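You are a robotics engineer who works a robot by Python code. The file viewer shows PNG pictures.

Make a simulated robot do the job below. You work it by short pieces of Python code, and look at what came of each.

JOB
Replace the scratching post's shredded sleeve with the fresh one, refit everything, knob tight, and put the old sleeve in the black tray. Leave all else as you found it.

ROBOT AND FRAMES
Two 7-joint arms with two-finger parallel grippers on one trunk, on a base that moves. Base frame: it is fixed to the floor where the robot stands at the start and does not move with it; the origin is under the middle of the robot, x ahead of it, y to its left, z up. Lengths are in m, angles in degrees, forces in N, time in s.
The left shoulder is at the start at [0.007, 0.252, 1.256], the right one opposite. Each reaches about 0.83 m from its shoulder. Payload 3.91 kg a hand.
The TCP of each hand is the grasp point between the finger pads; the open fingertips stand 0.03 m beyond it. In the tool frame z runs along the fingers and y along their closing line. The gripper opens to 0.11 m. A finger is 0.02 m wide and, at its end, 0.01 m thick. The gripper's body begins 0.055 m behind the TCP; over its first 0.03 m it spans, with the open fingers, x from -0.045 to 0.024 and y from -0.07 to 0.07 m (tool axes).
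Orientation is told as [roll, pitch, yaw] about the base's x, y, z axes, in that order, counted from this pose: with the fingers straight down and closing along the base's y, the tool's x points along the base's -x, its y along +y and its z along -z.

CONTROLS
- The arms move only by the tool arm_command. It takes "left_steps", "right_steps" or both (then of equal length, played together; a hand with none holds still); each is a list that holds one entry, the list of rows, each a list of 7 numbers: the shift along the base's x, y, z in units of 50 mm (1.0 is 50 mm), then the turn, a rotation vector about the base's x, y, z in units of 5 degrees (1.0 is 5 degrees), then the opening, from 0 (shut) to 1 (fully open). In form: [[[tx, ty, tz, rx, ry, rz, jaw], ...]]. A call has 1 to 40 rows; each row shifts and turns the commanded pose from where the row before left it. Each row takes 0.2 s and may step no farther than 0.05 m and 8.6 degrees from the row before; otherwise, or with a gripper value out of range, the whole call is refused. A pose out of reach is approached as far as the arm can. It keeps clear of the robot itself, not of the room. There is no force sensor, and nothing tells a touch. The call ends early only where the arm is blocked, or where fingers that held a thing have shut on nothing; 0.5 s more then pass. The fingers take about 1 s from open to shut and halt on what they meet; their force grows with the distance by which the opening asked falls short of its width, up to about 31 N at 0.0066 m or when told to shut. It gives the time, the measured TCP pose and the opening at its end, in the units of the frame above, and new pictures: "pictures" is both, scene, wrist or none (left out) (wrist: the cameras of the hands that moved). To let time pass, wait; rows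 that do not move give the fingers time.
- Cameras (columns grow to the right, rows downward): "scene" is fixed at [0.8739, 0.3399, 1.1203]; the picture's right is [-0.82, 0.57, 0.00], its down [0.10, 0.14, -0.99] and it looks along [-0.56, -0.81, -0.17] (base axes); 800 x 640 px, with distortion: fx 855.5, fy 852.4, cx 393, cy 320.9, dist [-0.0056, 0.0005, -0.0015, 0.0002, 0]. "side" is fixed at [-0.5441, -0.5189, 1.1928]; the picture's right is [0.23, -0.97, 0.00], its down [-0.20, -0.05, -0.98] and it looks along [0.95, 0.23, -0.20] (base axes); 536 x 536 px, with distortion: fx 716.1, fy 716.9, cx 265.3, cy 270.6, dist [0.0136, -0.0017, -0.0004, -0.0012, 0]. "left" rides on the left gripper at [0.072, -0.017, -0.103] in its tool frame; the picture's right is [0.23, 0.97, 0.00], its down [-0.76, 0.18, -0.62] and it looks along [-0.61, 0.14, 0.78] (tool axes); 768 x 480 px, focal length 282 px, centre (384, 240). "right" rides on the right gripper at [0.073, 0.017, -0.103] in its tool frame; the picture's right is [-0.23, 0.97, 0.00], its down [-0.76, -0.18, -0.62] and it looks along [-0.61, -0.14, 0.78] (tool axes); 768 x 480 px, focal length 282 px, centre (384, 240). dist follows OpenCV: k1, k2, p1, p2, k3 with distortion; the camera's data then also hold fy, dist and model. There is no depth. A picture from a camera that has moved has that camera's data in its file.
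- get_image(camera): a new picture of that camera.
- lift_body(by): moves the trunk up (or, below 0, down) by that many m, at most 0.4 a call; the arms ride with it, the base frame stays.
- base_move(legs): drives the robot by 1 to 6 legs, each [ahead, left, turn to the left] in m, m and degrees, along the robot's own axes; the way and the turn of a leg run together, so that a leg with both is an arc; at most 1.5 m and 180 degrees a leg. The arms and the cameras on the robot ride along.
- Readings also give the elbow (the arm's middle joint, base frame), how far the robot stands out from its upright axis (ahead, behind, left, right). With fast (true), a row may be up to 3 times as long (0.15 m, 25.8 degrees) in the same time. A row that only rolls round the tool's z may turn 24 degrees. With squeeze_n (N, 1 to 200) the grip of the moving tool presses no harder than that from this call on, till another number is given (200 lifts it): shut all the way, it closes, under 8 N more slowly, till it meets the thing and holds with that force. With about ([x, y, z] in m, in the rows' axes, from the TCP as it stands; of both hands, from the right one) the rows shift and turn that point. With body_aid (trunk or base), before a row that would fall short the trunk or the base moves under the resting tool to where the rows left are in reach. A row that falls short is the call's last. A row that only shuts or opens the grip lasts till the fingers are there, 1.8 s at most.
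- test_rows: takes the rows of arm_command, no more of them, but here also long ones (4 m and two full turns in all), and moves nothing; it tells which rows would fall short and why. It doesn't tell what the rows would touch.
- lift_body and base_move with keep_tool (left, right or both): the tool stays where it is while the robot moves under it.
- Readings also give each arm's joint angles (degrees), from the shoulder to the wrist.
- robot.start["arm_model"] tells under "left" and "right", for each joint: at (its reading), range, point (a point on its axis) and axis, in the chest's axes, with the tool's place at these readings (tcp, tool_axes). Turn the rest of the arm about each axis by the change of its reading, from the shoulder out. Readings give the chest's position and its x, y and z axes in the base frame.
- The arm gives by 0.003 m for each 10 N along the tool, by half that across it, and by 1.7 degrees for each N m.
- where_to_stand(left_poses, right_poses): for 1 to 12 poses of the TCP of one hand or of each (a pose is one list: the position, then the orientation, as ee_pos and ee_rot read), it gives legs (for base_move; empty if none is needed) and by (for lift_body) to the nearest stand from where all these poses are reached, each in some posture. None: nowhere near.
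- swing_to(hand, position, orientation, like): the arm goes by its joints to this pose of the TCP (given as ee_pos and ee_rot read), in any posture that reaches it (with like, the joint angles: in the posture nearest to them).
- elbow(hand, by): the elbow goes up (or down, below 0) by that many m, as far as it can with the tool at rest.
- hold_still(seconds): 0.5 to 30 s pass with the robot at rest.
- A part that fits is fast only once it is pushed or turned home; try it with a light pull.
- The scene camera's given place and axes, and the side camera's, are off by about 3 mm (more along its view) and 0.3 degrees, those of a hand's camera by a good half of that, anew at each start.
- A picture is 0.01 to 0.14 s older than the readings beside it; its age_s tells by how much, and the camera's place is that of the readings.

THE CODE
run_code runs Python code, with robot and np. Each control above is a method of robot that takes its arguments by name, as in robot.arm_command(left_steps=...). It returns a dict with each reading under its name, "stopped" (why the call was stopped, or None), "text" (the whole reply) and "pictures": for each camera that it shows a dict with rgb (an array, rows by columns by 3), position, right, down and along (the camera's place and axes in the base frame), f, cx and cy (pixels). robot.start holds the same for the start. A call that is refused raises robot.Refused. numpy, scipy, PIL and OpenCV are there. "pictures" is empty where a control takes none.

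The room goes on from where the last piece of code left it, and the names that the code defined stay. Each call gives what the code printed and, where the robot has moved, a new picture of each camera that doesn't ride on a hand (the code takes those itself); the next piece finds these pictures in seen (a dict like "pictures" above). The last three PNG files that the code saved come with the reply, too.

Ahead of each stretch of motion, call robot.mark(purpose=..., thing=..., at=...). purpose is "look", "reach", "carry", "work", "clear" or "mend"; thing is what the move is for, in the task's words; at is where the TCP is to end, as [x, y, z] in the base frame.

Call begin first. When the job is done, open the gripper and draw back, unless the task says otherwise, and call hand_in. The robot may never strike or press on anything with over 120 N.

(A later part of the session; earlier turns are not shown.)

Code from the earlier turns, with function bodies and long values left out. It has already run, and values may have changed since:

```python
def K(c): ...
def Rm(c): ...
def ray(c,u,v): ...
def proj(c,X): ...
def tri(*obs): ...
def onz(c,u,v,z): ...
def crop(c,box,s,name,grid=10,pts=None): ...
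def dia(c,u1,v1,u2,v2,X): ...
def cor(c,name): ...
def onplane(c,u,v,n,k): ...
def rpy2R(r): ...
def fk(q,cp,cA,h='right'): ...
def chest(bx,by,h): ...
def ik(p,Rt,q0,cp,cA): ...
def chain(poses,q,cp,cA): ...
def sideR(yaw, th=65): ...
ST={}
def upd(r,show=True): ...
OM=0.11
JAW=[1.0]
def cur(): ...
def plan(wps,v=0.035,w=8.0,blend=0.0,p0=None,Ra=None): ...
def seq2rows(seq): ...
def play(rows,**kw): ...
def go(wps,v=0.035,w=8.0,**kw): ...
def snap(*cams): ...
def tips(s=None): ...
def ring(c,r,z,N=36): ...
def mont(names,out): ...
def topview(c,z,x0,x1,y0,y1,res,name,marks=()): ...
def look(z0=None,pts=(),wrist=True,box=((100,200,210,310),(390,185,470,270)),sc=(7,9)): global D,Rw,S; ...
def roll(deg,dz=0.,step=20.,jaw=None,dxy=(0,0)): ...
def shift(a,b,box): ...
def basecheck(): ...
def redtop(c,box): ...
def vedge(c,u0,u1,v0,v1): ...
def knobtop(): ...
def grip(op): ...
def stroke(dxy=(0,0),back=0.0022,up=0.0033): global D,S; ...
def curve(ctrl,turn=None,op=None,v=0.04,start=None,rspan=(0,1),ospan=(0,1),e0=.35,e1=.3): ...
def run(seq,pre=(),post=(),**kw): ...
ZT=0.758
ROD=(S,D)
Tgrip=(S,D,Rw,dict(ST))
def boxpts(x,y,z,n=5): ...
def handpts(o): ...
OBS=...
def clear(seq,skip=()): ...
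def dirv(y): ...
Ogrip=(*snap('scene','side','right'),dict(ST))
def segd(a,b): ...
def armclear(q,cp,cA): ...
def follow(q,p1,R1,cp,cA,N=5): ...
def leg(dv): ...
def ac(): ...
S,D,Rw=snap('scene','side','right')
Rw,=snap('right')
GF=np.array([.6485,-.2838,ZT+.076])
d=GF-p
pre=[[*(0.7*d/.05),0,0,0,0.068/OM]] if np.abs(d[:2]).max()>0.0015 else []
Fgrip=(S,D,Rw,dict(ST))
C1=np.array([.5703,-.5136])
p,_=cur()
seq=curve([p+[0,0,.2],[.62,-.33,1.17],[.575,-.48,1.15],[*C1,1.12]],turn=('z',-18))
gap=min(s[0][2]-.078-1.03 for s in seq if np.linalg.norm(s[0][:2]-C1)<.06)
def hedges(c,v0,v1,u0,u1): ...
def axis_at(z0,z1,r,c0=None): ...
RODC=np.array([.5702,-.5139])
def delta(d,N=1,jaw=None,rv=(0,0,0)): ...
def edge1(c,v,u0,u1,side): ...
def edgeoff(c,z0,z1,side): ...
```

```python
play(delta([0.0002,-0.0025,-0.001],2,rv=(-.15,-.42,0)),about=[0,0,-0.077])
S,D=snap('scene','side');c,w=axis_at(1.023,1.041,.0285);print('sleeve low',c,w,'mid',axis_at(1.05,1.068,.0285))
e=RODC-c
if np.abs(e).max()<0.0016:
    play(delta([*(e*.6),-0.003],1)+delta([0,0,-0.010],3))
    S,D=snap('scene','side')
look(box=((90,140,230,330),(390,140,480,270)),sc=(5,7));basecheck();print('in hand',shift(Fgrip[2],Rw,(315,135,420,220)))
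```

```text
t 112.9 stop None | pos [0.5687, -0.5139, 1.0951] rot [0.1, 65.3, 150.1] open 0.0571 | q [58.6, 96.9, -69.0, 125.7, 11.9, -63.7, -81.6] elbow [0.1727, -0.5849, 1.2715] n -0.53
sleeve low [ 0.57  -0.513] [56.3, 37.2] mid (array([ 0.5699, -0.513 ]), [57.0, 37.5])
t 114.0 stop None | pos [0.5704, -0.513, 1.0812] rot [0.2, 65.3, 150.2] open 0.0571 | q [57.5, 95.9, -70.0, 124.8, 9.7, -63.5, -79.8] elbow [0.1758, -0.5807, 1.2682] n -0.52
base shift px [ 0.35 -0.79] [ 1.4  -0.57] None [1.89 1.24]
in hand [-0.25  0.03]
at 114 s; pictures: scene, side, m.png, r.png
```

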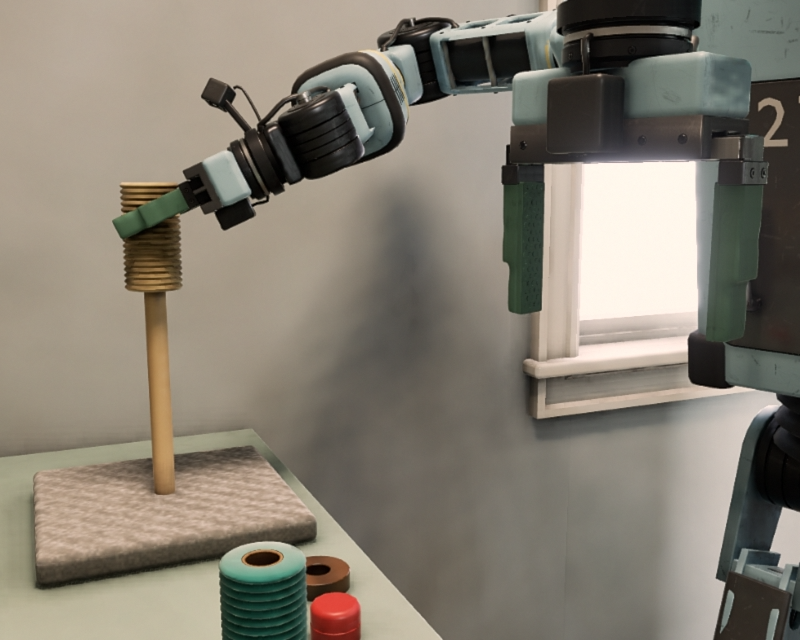

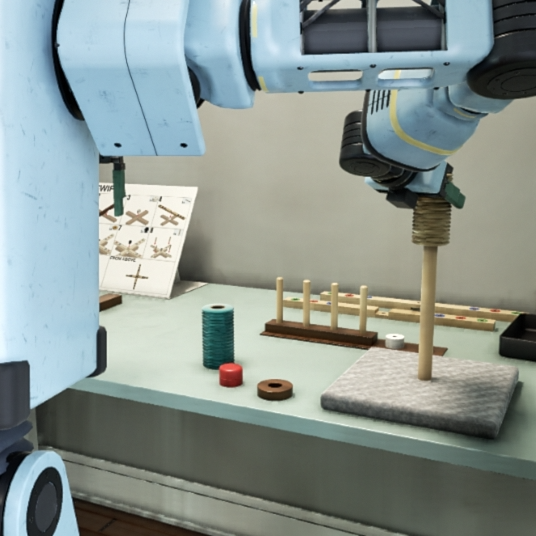

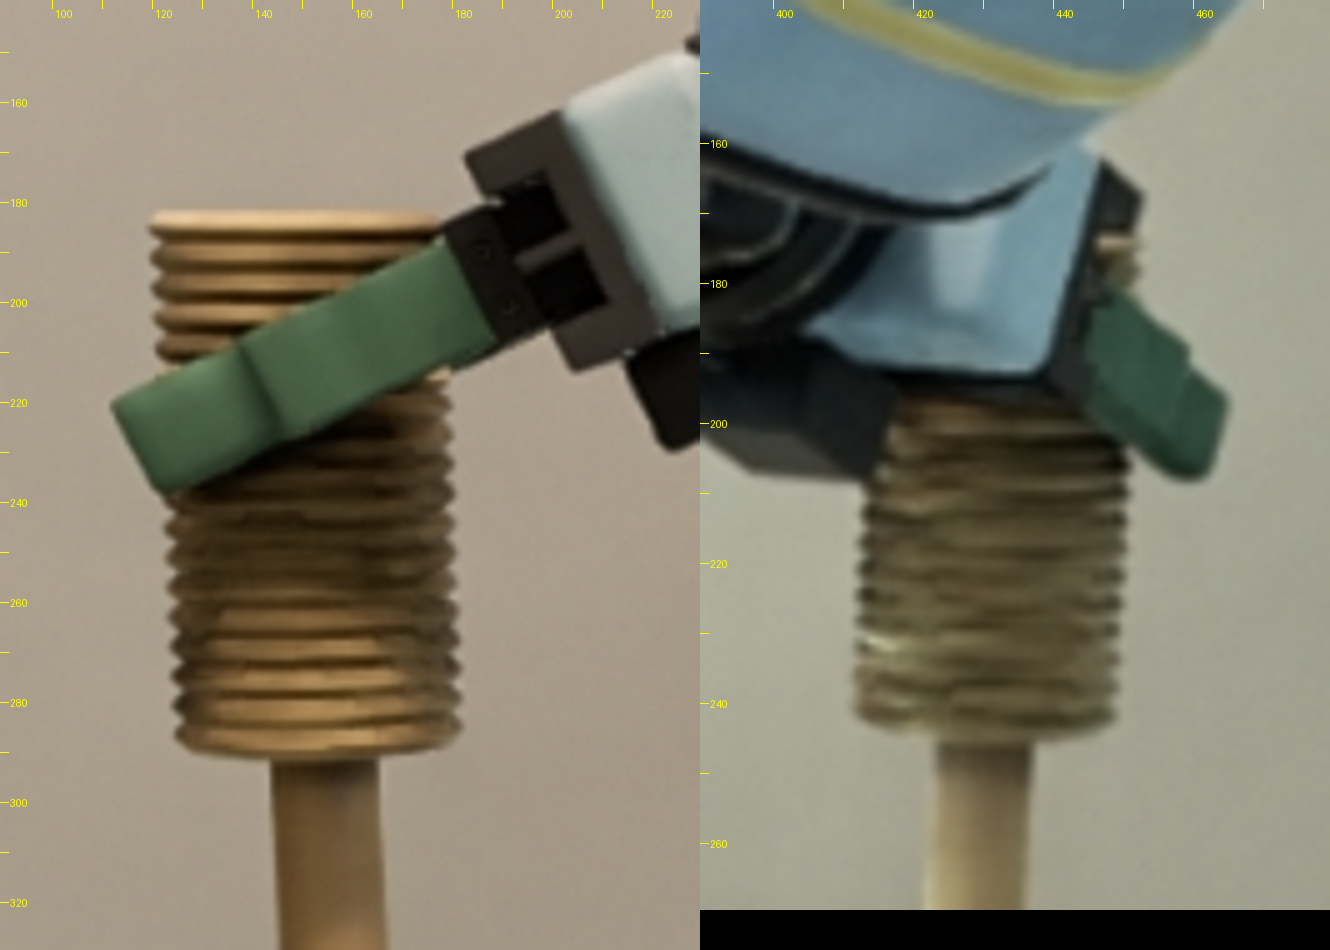

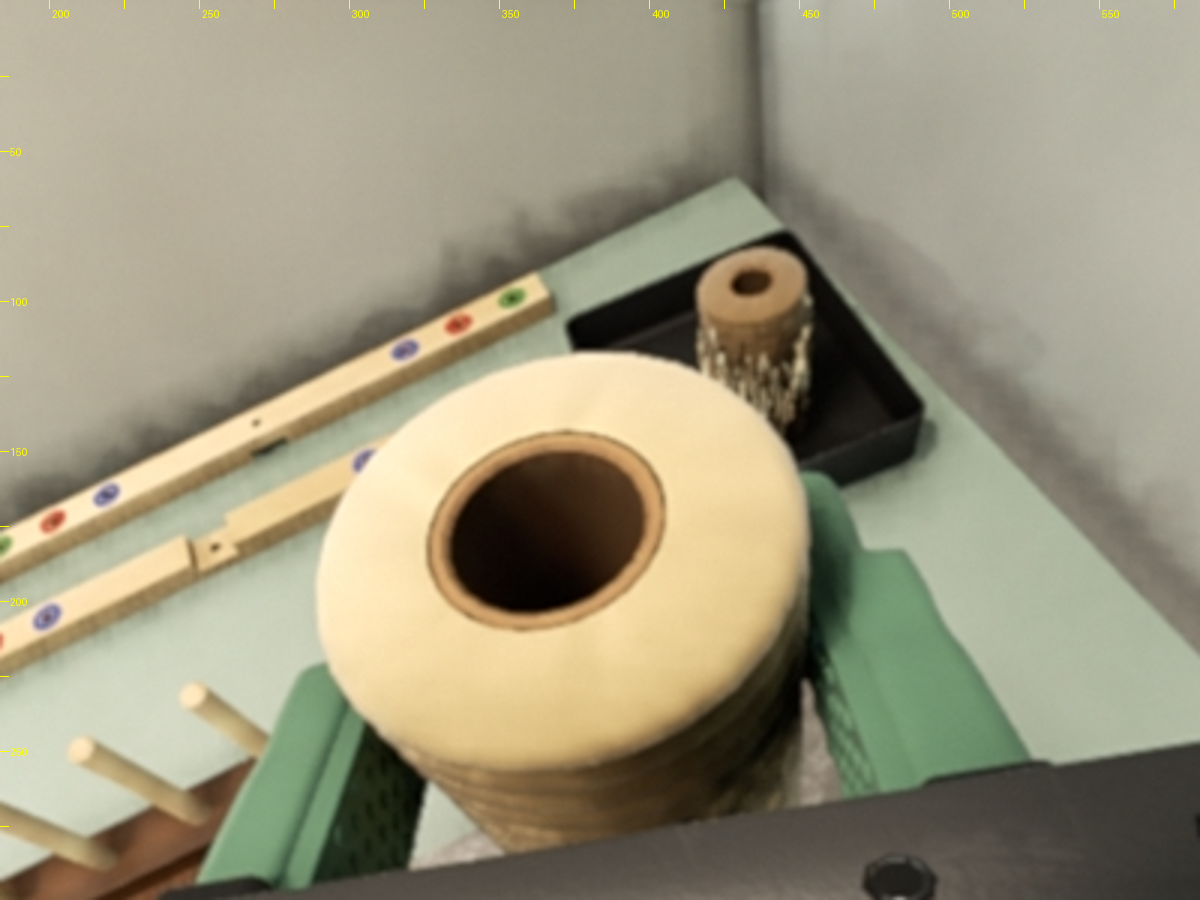

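```python
p,_=cur()
a=curve([p-[0,0,.21]],v=0.017,e1=.4)
b=curve([p-[0,0,.221]],v=0.006,start=a[-1],e0=1)
run(a+b[1:])
look(box=((100,250,260,520),(380,280,480,400)),sc=(4,8),pts=ring(RODC,.0285,.784));basecheck();print('in hand',shift(Fgrip[2],Rw,(300,215,420,275)))
print('vs old sleeve: top (scene)',shift(Ogrip[0],S,(122,380,160,404)),'bottom (side)',shift(Ogrip[1],D,(400,372,450,390)))
```

```text
t 117.7 stop None | pos [0.5697, -0.5125, 0.8632] rot [0.7, 65.3, 150.7] open 0.0571 | q [46.3, 74.3, -86.9, 99.2, -18.5, -61.4, -52.9] elbow [0.246, -0.5527, 1.1578] n -0.48
base shift px [ 0.31 -0.55] [ 1.45 -0.6 ] None [0.8 0.5]
in hand [ 0.21 -0.35]
vs old sleeve: top (scene) [0.57 0.98] bottom (side) [-0.16  0.31]
at 118 s; pictures: scene, side, m.png, r.png
```

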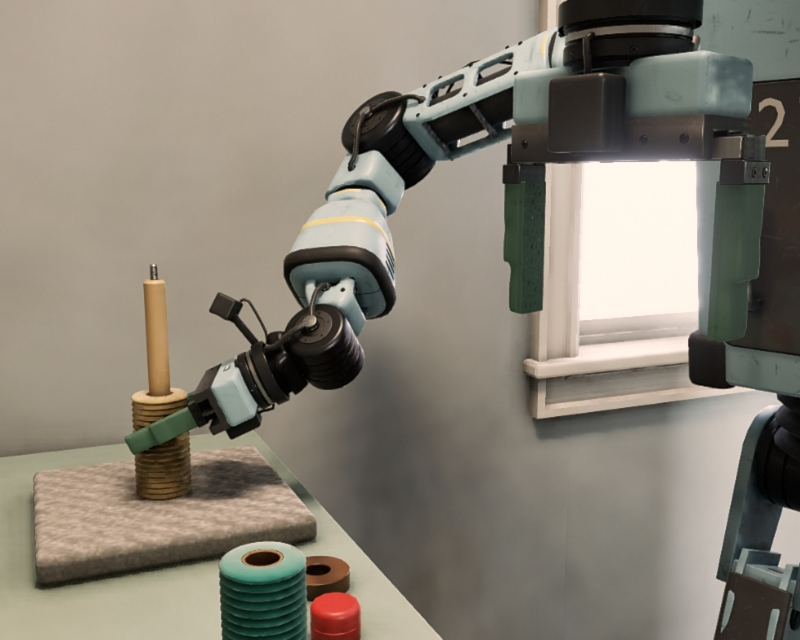

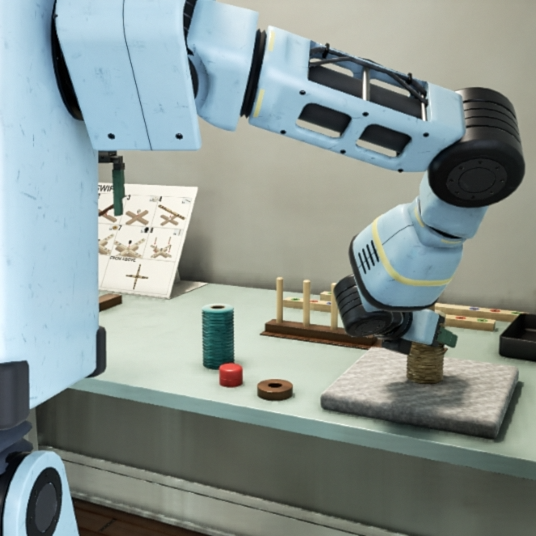

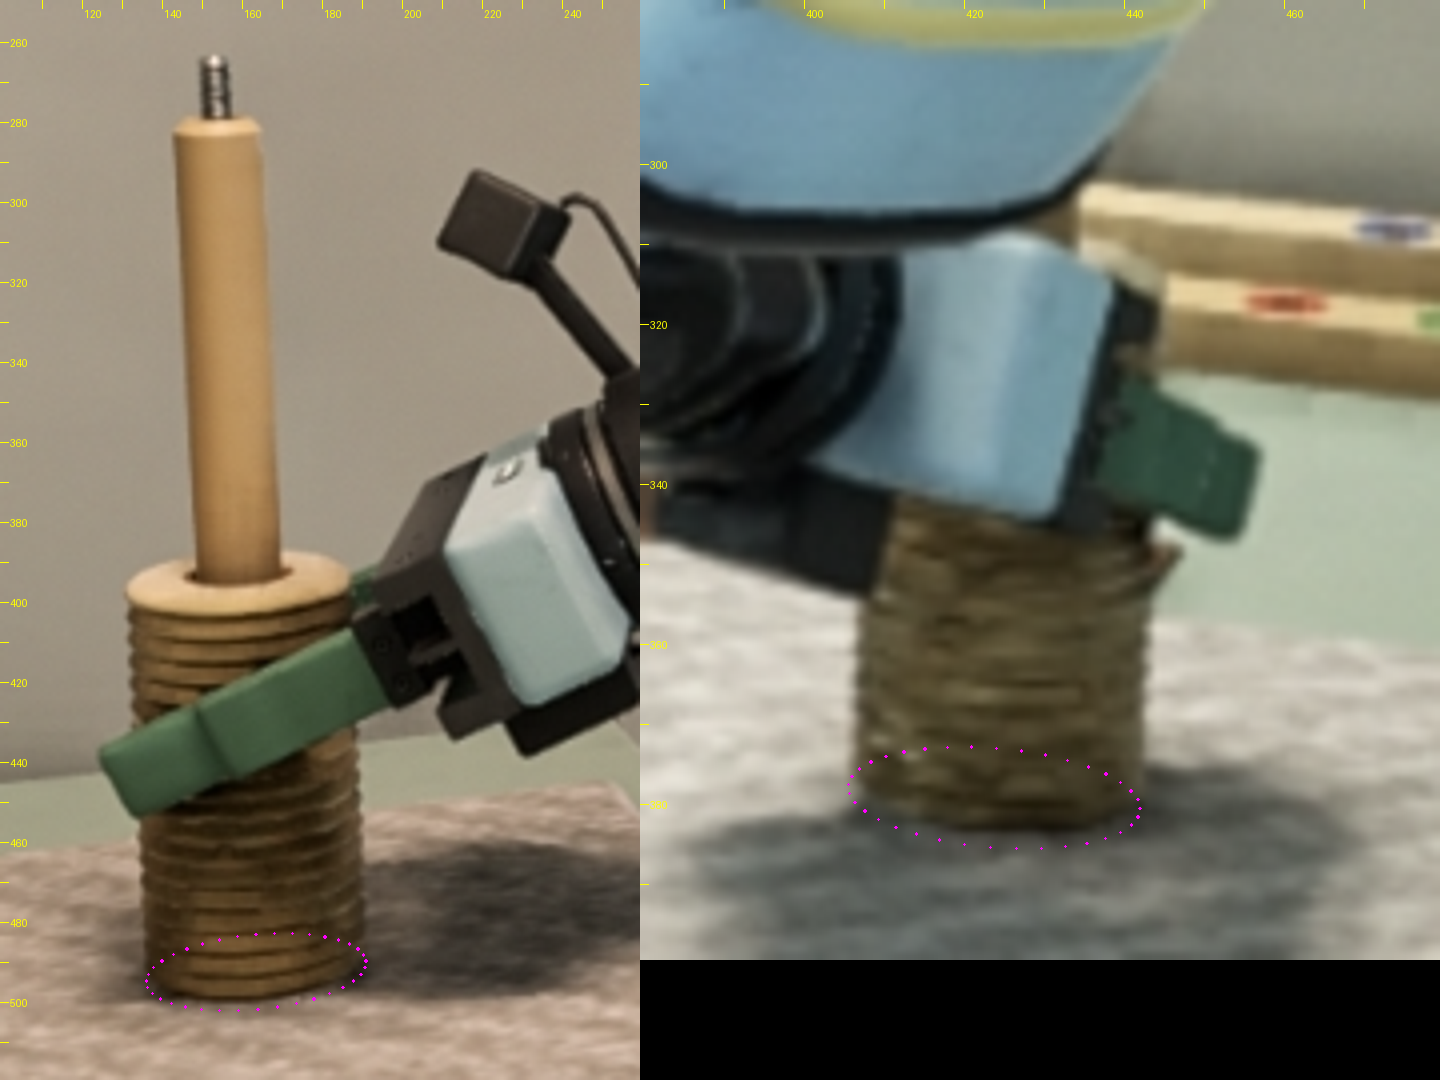

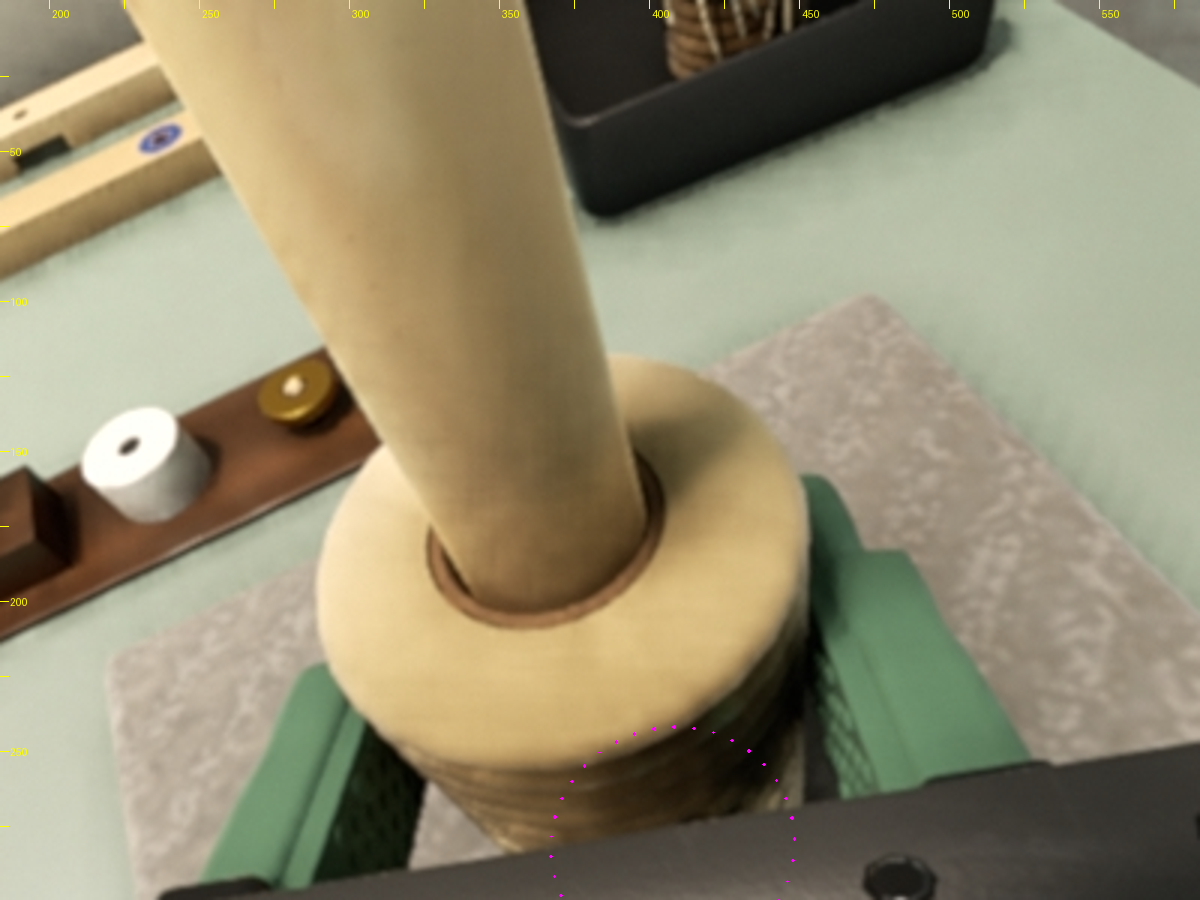

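```python
OBS['new']=(RODC,.029,.895);OBS['rod']=(RODC,.011,1.03)
p,_=cur()
robot.mark(purpose='clear',thing='fresh sleeve',at=(p-.06*dirv(-30)+[0,0,.02]).tolist())
play(delta([0,0,.0015])+grip(0.084))
p,_=cur()
a=curve([p-.055*dirv(-30)+[0,0,.018]],v=0.03,e1=1)
TG=np.array([.6348,-.149])
b=curve([p-.12*dirv(-30)+[0,0,.05],[.47,-.33,.99],[*TG,.99],[*TG,.915]],turn=[0,0,130],op=0.082,start=a[-1],e0=.8,rspan=(0,.92))
robot.mark(purpose='reach',thing='teal sleeve',at=[*TG,.853])
seq=a+b[1:]
if clear(seq)>0.008: run(seq)
look(box=((190,470,360,640),(180,260,270,390)),sc=(5,7),pts=ring(TG,.0285,.865)+tips());basecheck()
```

```text
t 118.5 stop None | pos [0.5693, -0.5126, 0.8615] rot [-0.3, 65.3, 149.6] open 0.0841 | q [46.1, 74.2, -86.9, 99.0, -18.8, -61.3, -52.3] elbow [0.2487, -0.5506, 1.1598] n -0.48
clearance {'teal': 0.021, 'rod': 0.03, 'knob': 0.099, 'cap': 0.12, 'plate': 0.056, 'peg': 0.223, 'peg2': 0.202, 'new': 0.012}
t 122.1 stop None | pos [0.6346, -0.1509, 0.9168] rot [0.0, 0.2, 130.1] open 0.0841 | q [68.6, 31.2, -66.5, 77.9, 63.6, -90.9, -81.1] elbow [0.4171, -0.3631, 1.1143] n -0.26
base shift px [ 0.77 -0.55] [ 1.5  -0.57] None [0.82 0.45]
at 122 s; pictures: scene, side, m.png, r.png
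```

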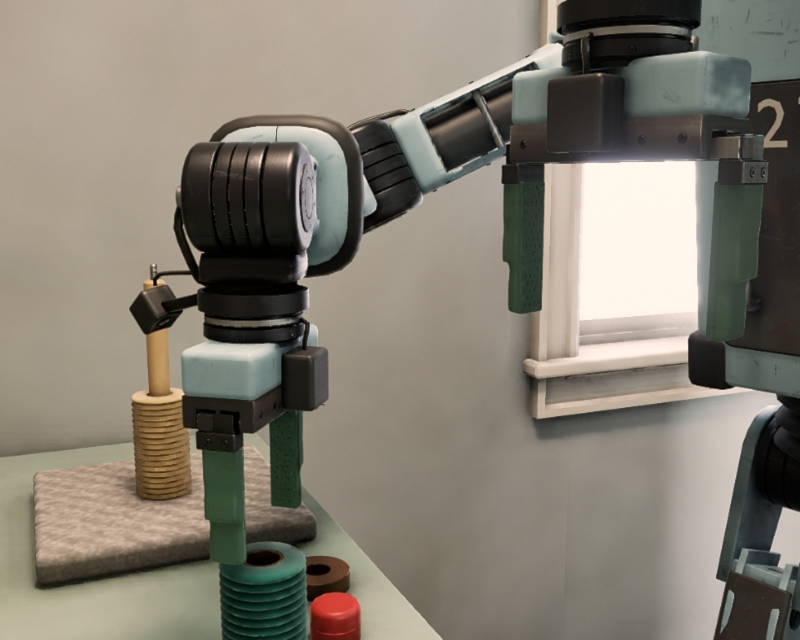

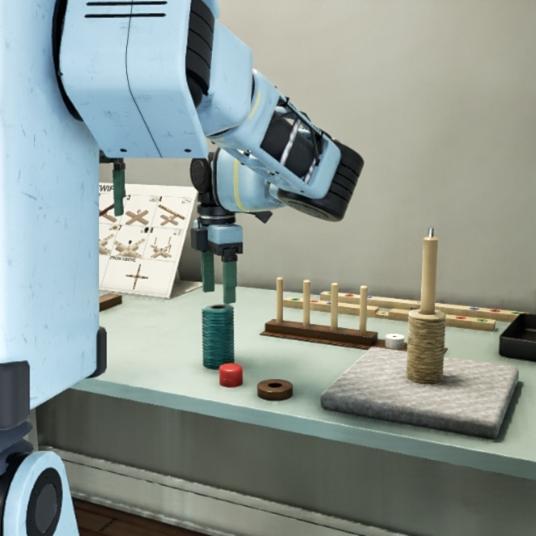

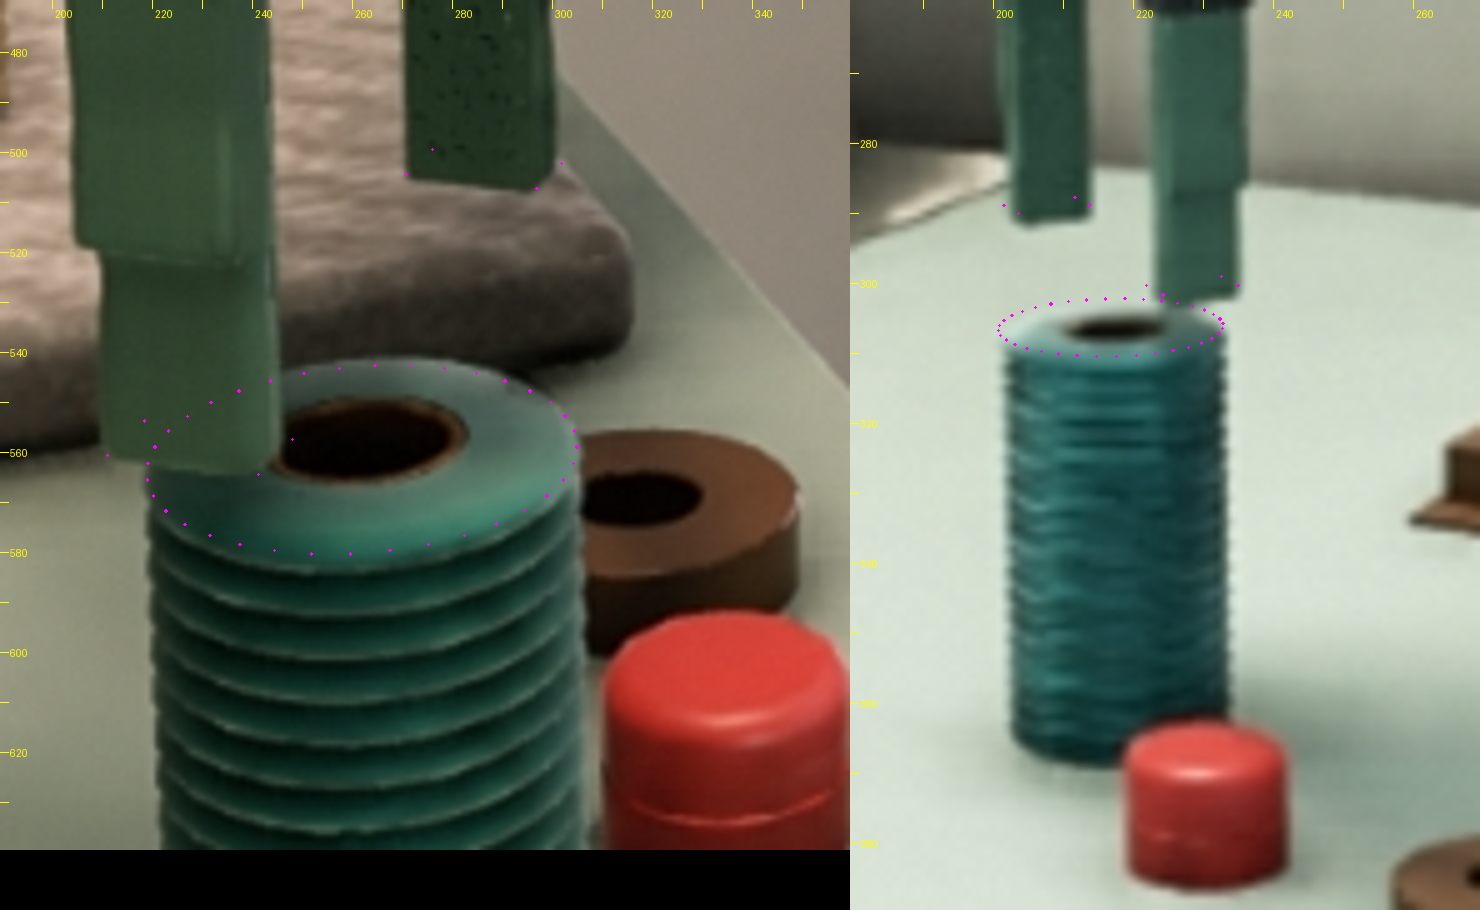

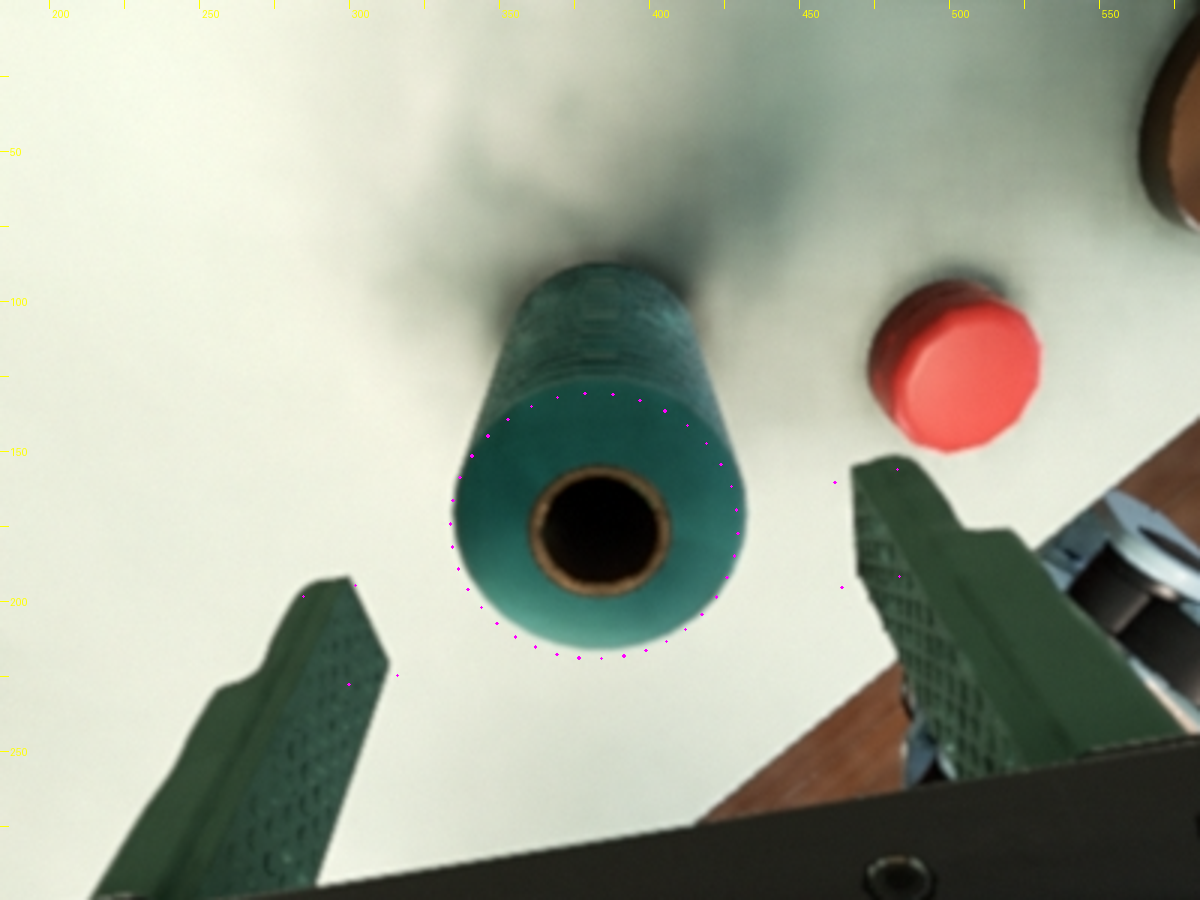

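```python
TG=np.array([.6345,-.150])
run(curve([[*TG,.89],[*TG,.8545]],op=0.074,v=0.025))
p,_=cur();d=np.array([*TG,.8545])-p;print('off',-d.round(4))
pre=[[*(0.7*d/.05),0,0,0,0.068/OM]] if np.abs(d[:2]).max()>0.0015 else []
play(pre+grip(0));T2,=snap('right')
del OBS['teal']
robot.mark(purpose='carry',thing='teal sleeve',at=[*RODC,.99])
p,_=cur()
seq=curve([p+[0,0,.18],[.60,-.30,1.17],[.572,-.48,1.16],[*RODC,1.139]],turn=('z',-20))
gap=min(s[0][2]-.097-1.03 for s in seq if np.linalg.norm(s[0][:2]-RODC)<.06);print('gap',gap)
if clear(seq)>0.015 and gap>.008 and ST['right_opening']>.05: run(seq)
look(box=((90,120,230,330),(390,130,480,270)),sc=(5,7),wrist=False,pts=ring(RODC,.0285,1.045)+ring(RODC,.0107,1.0,12))
print('rod',axis_at(.985,1.007,.011),axis_at(.94,.97,.011),'stud',axis_at(1.018,1.028,.004))
print('sleeve low',axis_at(1.046,1.064,.0285),'mid',axis_at(1.084,1.102,.0285))
```

```text
t 123.3 stop None | pos [0.636, -0.1492, 0.8517] rot [0.0, 0.1, 130.2] open 0.0751 | q [64.4, 27.9, -68.1, 70.0, 60.5, -83.7, -84.5] elbow [0.4055, -0.3484, 1.0917] n -0.25
off [ 0.0015  0.0008 -0.0028]
t 124.4 stop None | pos [0.6347, -0.1486, 0.8544] rot [0.0, 0.1, 130.2] open 0.0576 | q [64.3, 28.3, -68.0, 70.8, 60.4, -84.0, -84.1] elbow [0.4032, -0.3515, 1.091] n -0.25
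gap 0.01200000000000001
clearance {'rod': 0.079, 'knob': 0.07, 'cap': 0.14, 'plate': 0.181, 'peg': 0.194, 'peg2': 0.168, 'new': 0.214}
t 128.1 stop None | pos [0.5684, -0.5165, 1.139] rot [-0.2, -0.2, 110.2] open 0.0576 | q [83.4, 76.7, -58.1, 83.7, 84.7, -106.6, -97.0] elbow [0.2771, -0.5543, 1.2445] n -0.48
rod (array([ 0.5699, -0.5142]), [22.2, 13.9]) (array([ 0.5702, -0.5135]), [22.0, 14.4]) stud (array([ 0.5702, -0.5141]), [6.9, 3.6])
sleeve low (array([ 0.5688, -0.5158]), [56.2, 36.5]) mid (array([ 0.5688, -0.5158]), [56.7, 36.7])
at 128 s; pictures: scene, side, m.png
```

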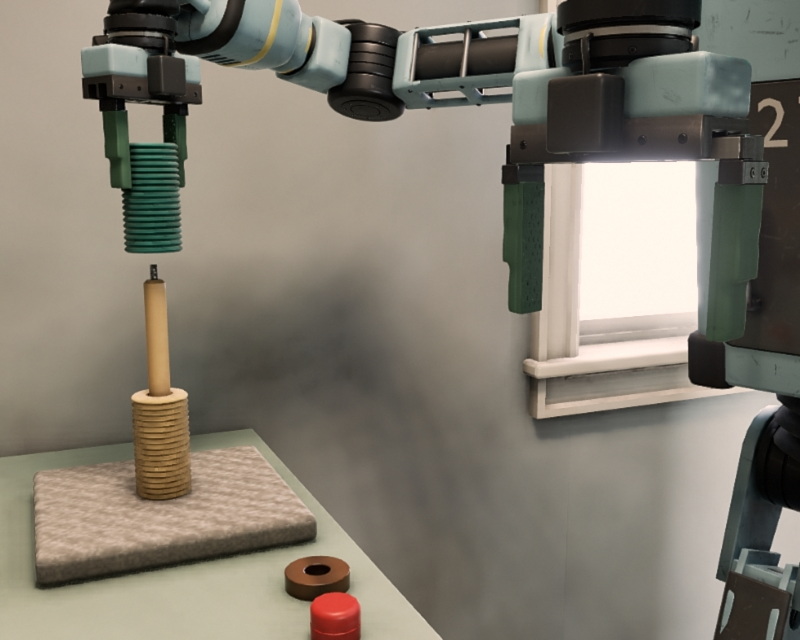

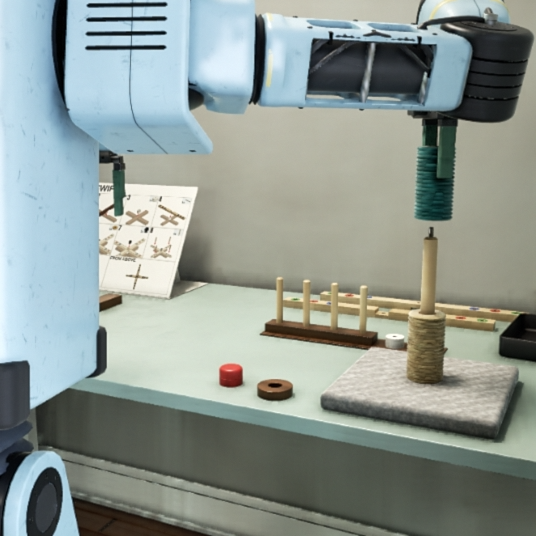

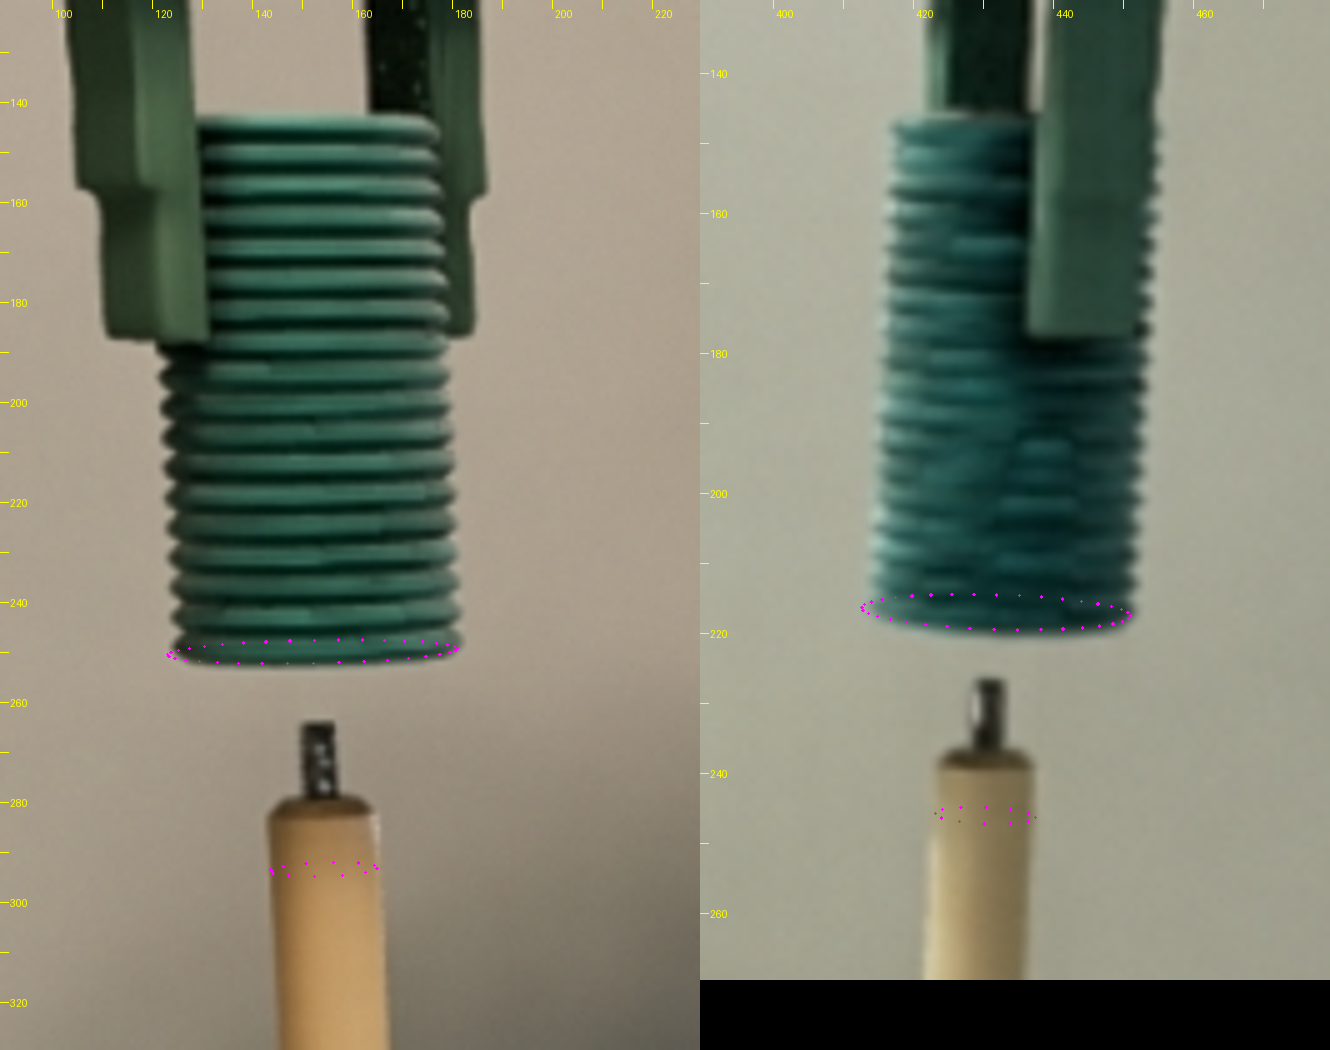

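```python
play(delta([0.0005,0.0,-0.023],3))
S,D=snap('scene','side');c,w=axis_at(1.024,1.042,.0285);e=RODC-c;print('sleeve low',c,w,'err',e.round(4))
if np.abs(e).max()<0.003:
    Sa=S
    play(delta([*(e*.85),-0.002],1)+delta([0,0,-0.012],3))
    S,D,Rw=snap('scene','side','right');sh=shift(T2,Rw,(340,195,430,270));print('in hand',sh);basecheck()
    zb=tri((S,153,vedge(S,130,136,270,300)),(D,430,243))
    if np.abs(sh).max()<1.5 and ST['right_ee_pos'][2]<1.1045:
        p,_=cur()
        a=curve([[p[0],p[1],.999]],v=0.016,e1=.4)
        b=curve([[p[0],p[1],.989]],v=0.006,start=a[-1],e0=1)
        run(a+b[1:])
look(box=((100,230,210,430),(390,200,470,340)),sc=(5,7));basecheck()
print('vs before',shift(Tgrip[0],S,(122,345,195,388)))
```

```text
t 129.1 stop None | pos [0.57, -0.5152, 1.1148] rot [-0.2, -0.2, 110.2] open 0.0576 | q [80.4, 77.3, -58.9, 84.5, 84.9, -102.9, -96.8] elbow [0.2716, -0.5565, 1.2417] n -0.48
sleeve low [ 0.5693 -0.5142] [56.2, 36.7] err [0.0009 0.0003]
t 130.3 stop None | pos [0.57, -0.5133, 1.1016] rot [-0.2, -0.1, 110.1] open 0.0576 | q [78.8, 77.5, -59.3, 85.1, 84.8, -100.8, -96.4] elbow [0.2687, -0.5577, 1.2377] n -0.48
in hand [ 0.07 -1.24]
base shift px [ 0.35 -0.52] [ 1.34 -0.59] [ 0.2  -0.13] [0.66 0.35]
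t 133.0 stop None | pos [0.5716, -0.5131, 0.9908] rot [-0.2, -0.1, 110.1] open 0.0576 | q [69.8, 77.1, -67.6, 83.5, 84.5, -83.6, -96.8] elbow [0.2688, -0.5544, 1.2208] n -0.48
base shift px [ 0.32 -0.5 ] [ 1.29 -0.6 ] [-1.93  0.48] [0.83 0.43]
vs before [ 1.01 -0.04]
at 133 s; pictures: scene, side, m.png, r.png
```

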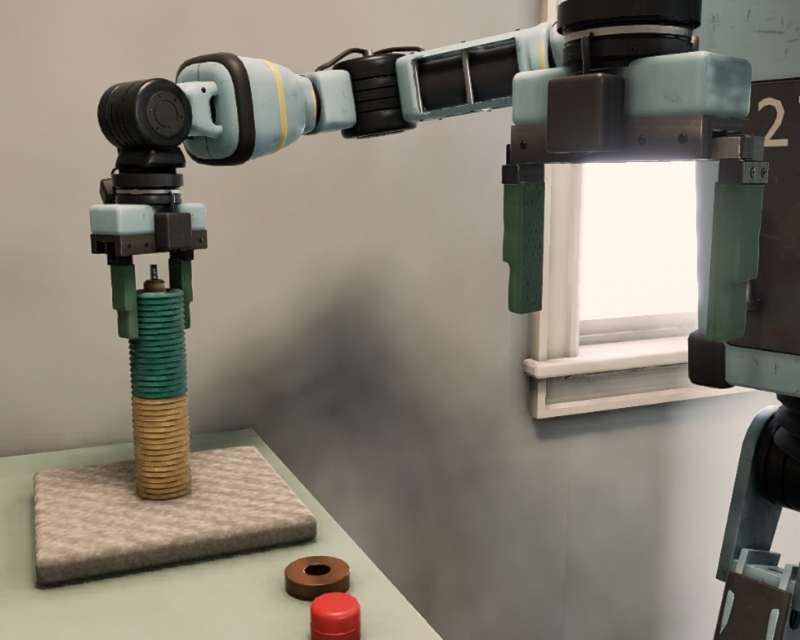

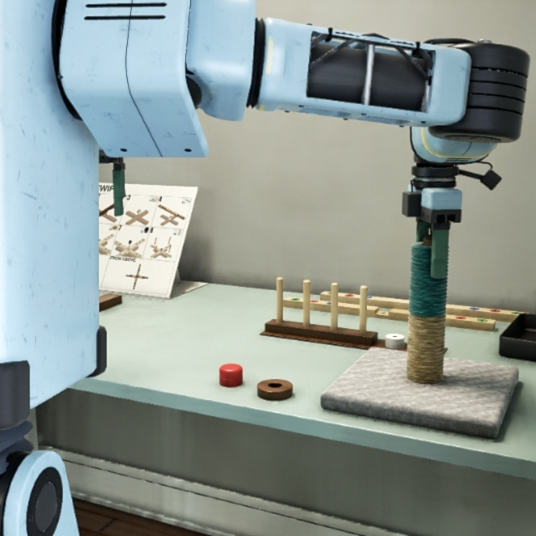

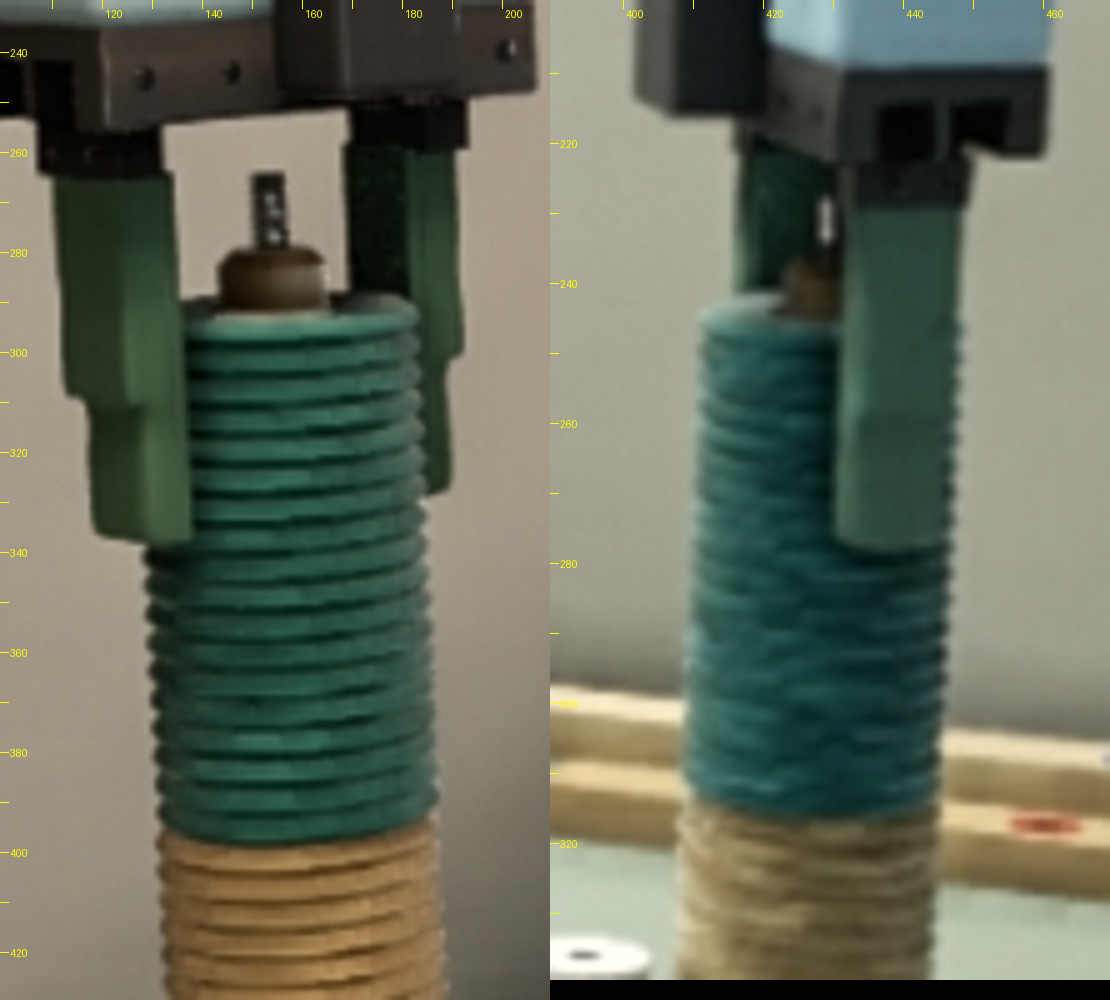

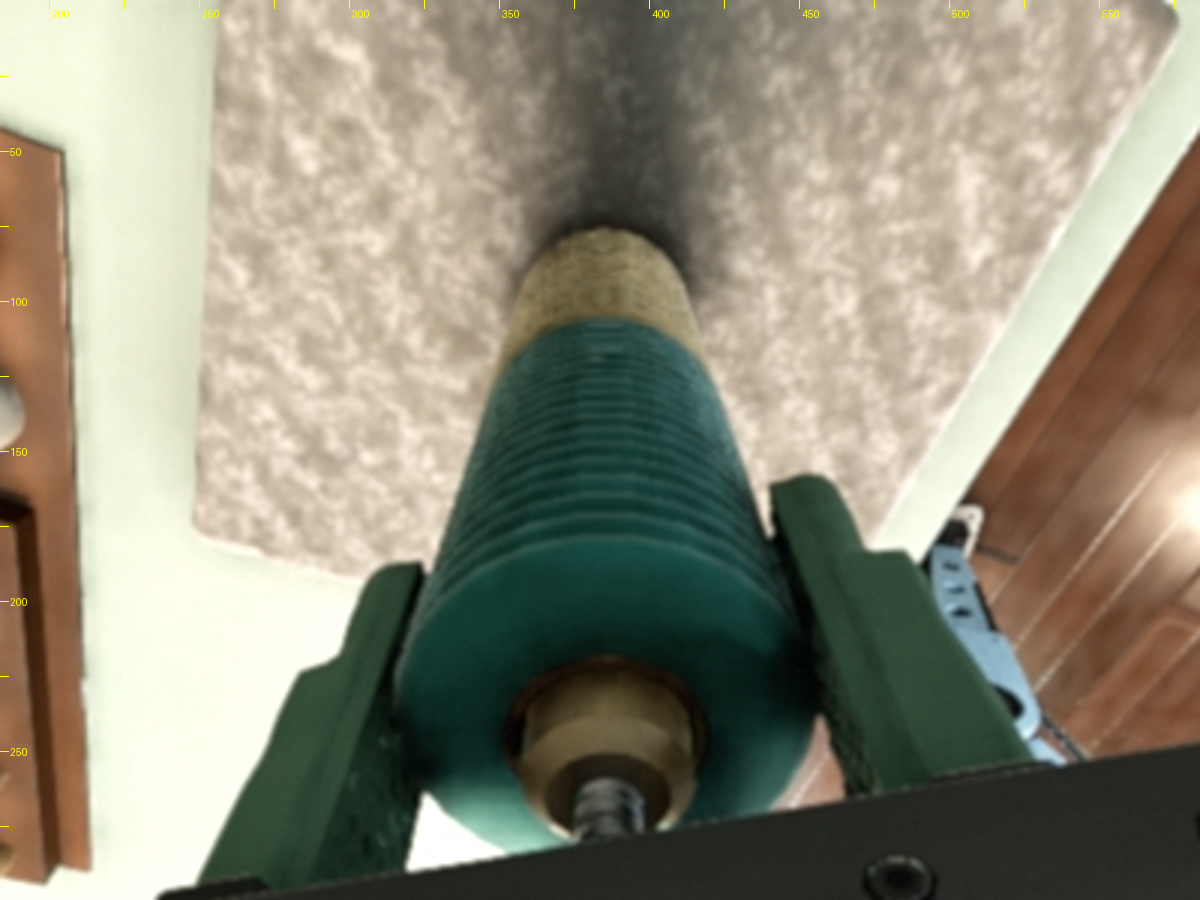

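```python
OBS['new']=(RODC,.029,1.003)
p,_=cur()
robot.mark(purpose='clear',thing='teal sleeve',at=(p+[-.02,.06,.04]).tolist())
play(grip(0.082))
CG=np.array([.5178,-.2800])
p,_=cur()
seq=curve([p+[-.01,.03,.09],p+[-.06,.2,.09],[*CG,.96],[*CG,.825]],op=0.076)
robot.mark(purpose='reach',thing='cap',at=[*CG,.791])
if clear(seq)>0.008: run(seq)
look(box=((250,480,390,640),(235,330,325,410)),sc=(5,8),pts=ring(CG,.0285,.774)+tips());basecheck()
print('teal vs original',shift(ROD[0],S,(122,286,195,388)))
```

```text
t 133.8 stop None | pos [0.5716, -0.5132, 0.9908] rot [-0.2, -0.1, 110.1] open 0.0815 | q [69.8, 77.0, -67.6, 83.5, 84.5, -83.6, -96.8] elbow [0.2688, -0.5544, 1.2208] n -0.48
clearance {'rod': 0.016, 'knob': 0.04, 'cap': 0.022, 'plate': 0.058, 'peg': 0.248, 'peg2': 0.249, 'new': 0.01}
t 136.8 stop None | pos [0.5179, -0.28, 0.8227] rot [0.0, 0.2, 110.2] open 0.0755 | q [56.5, 57.0, -76.8, 100.3, 63.0, -72.0, -57.3] elbow [0.3228, -0.4937, 1.1182] n -0.41
base shift px [ 2.08 -0.83] [ 1.34 -0.6 ] None [0.78 0.5 ]
teal vs original [ 0.45 -0.09]
at 137 s; pictures: scene, side, m.png, r.png
```

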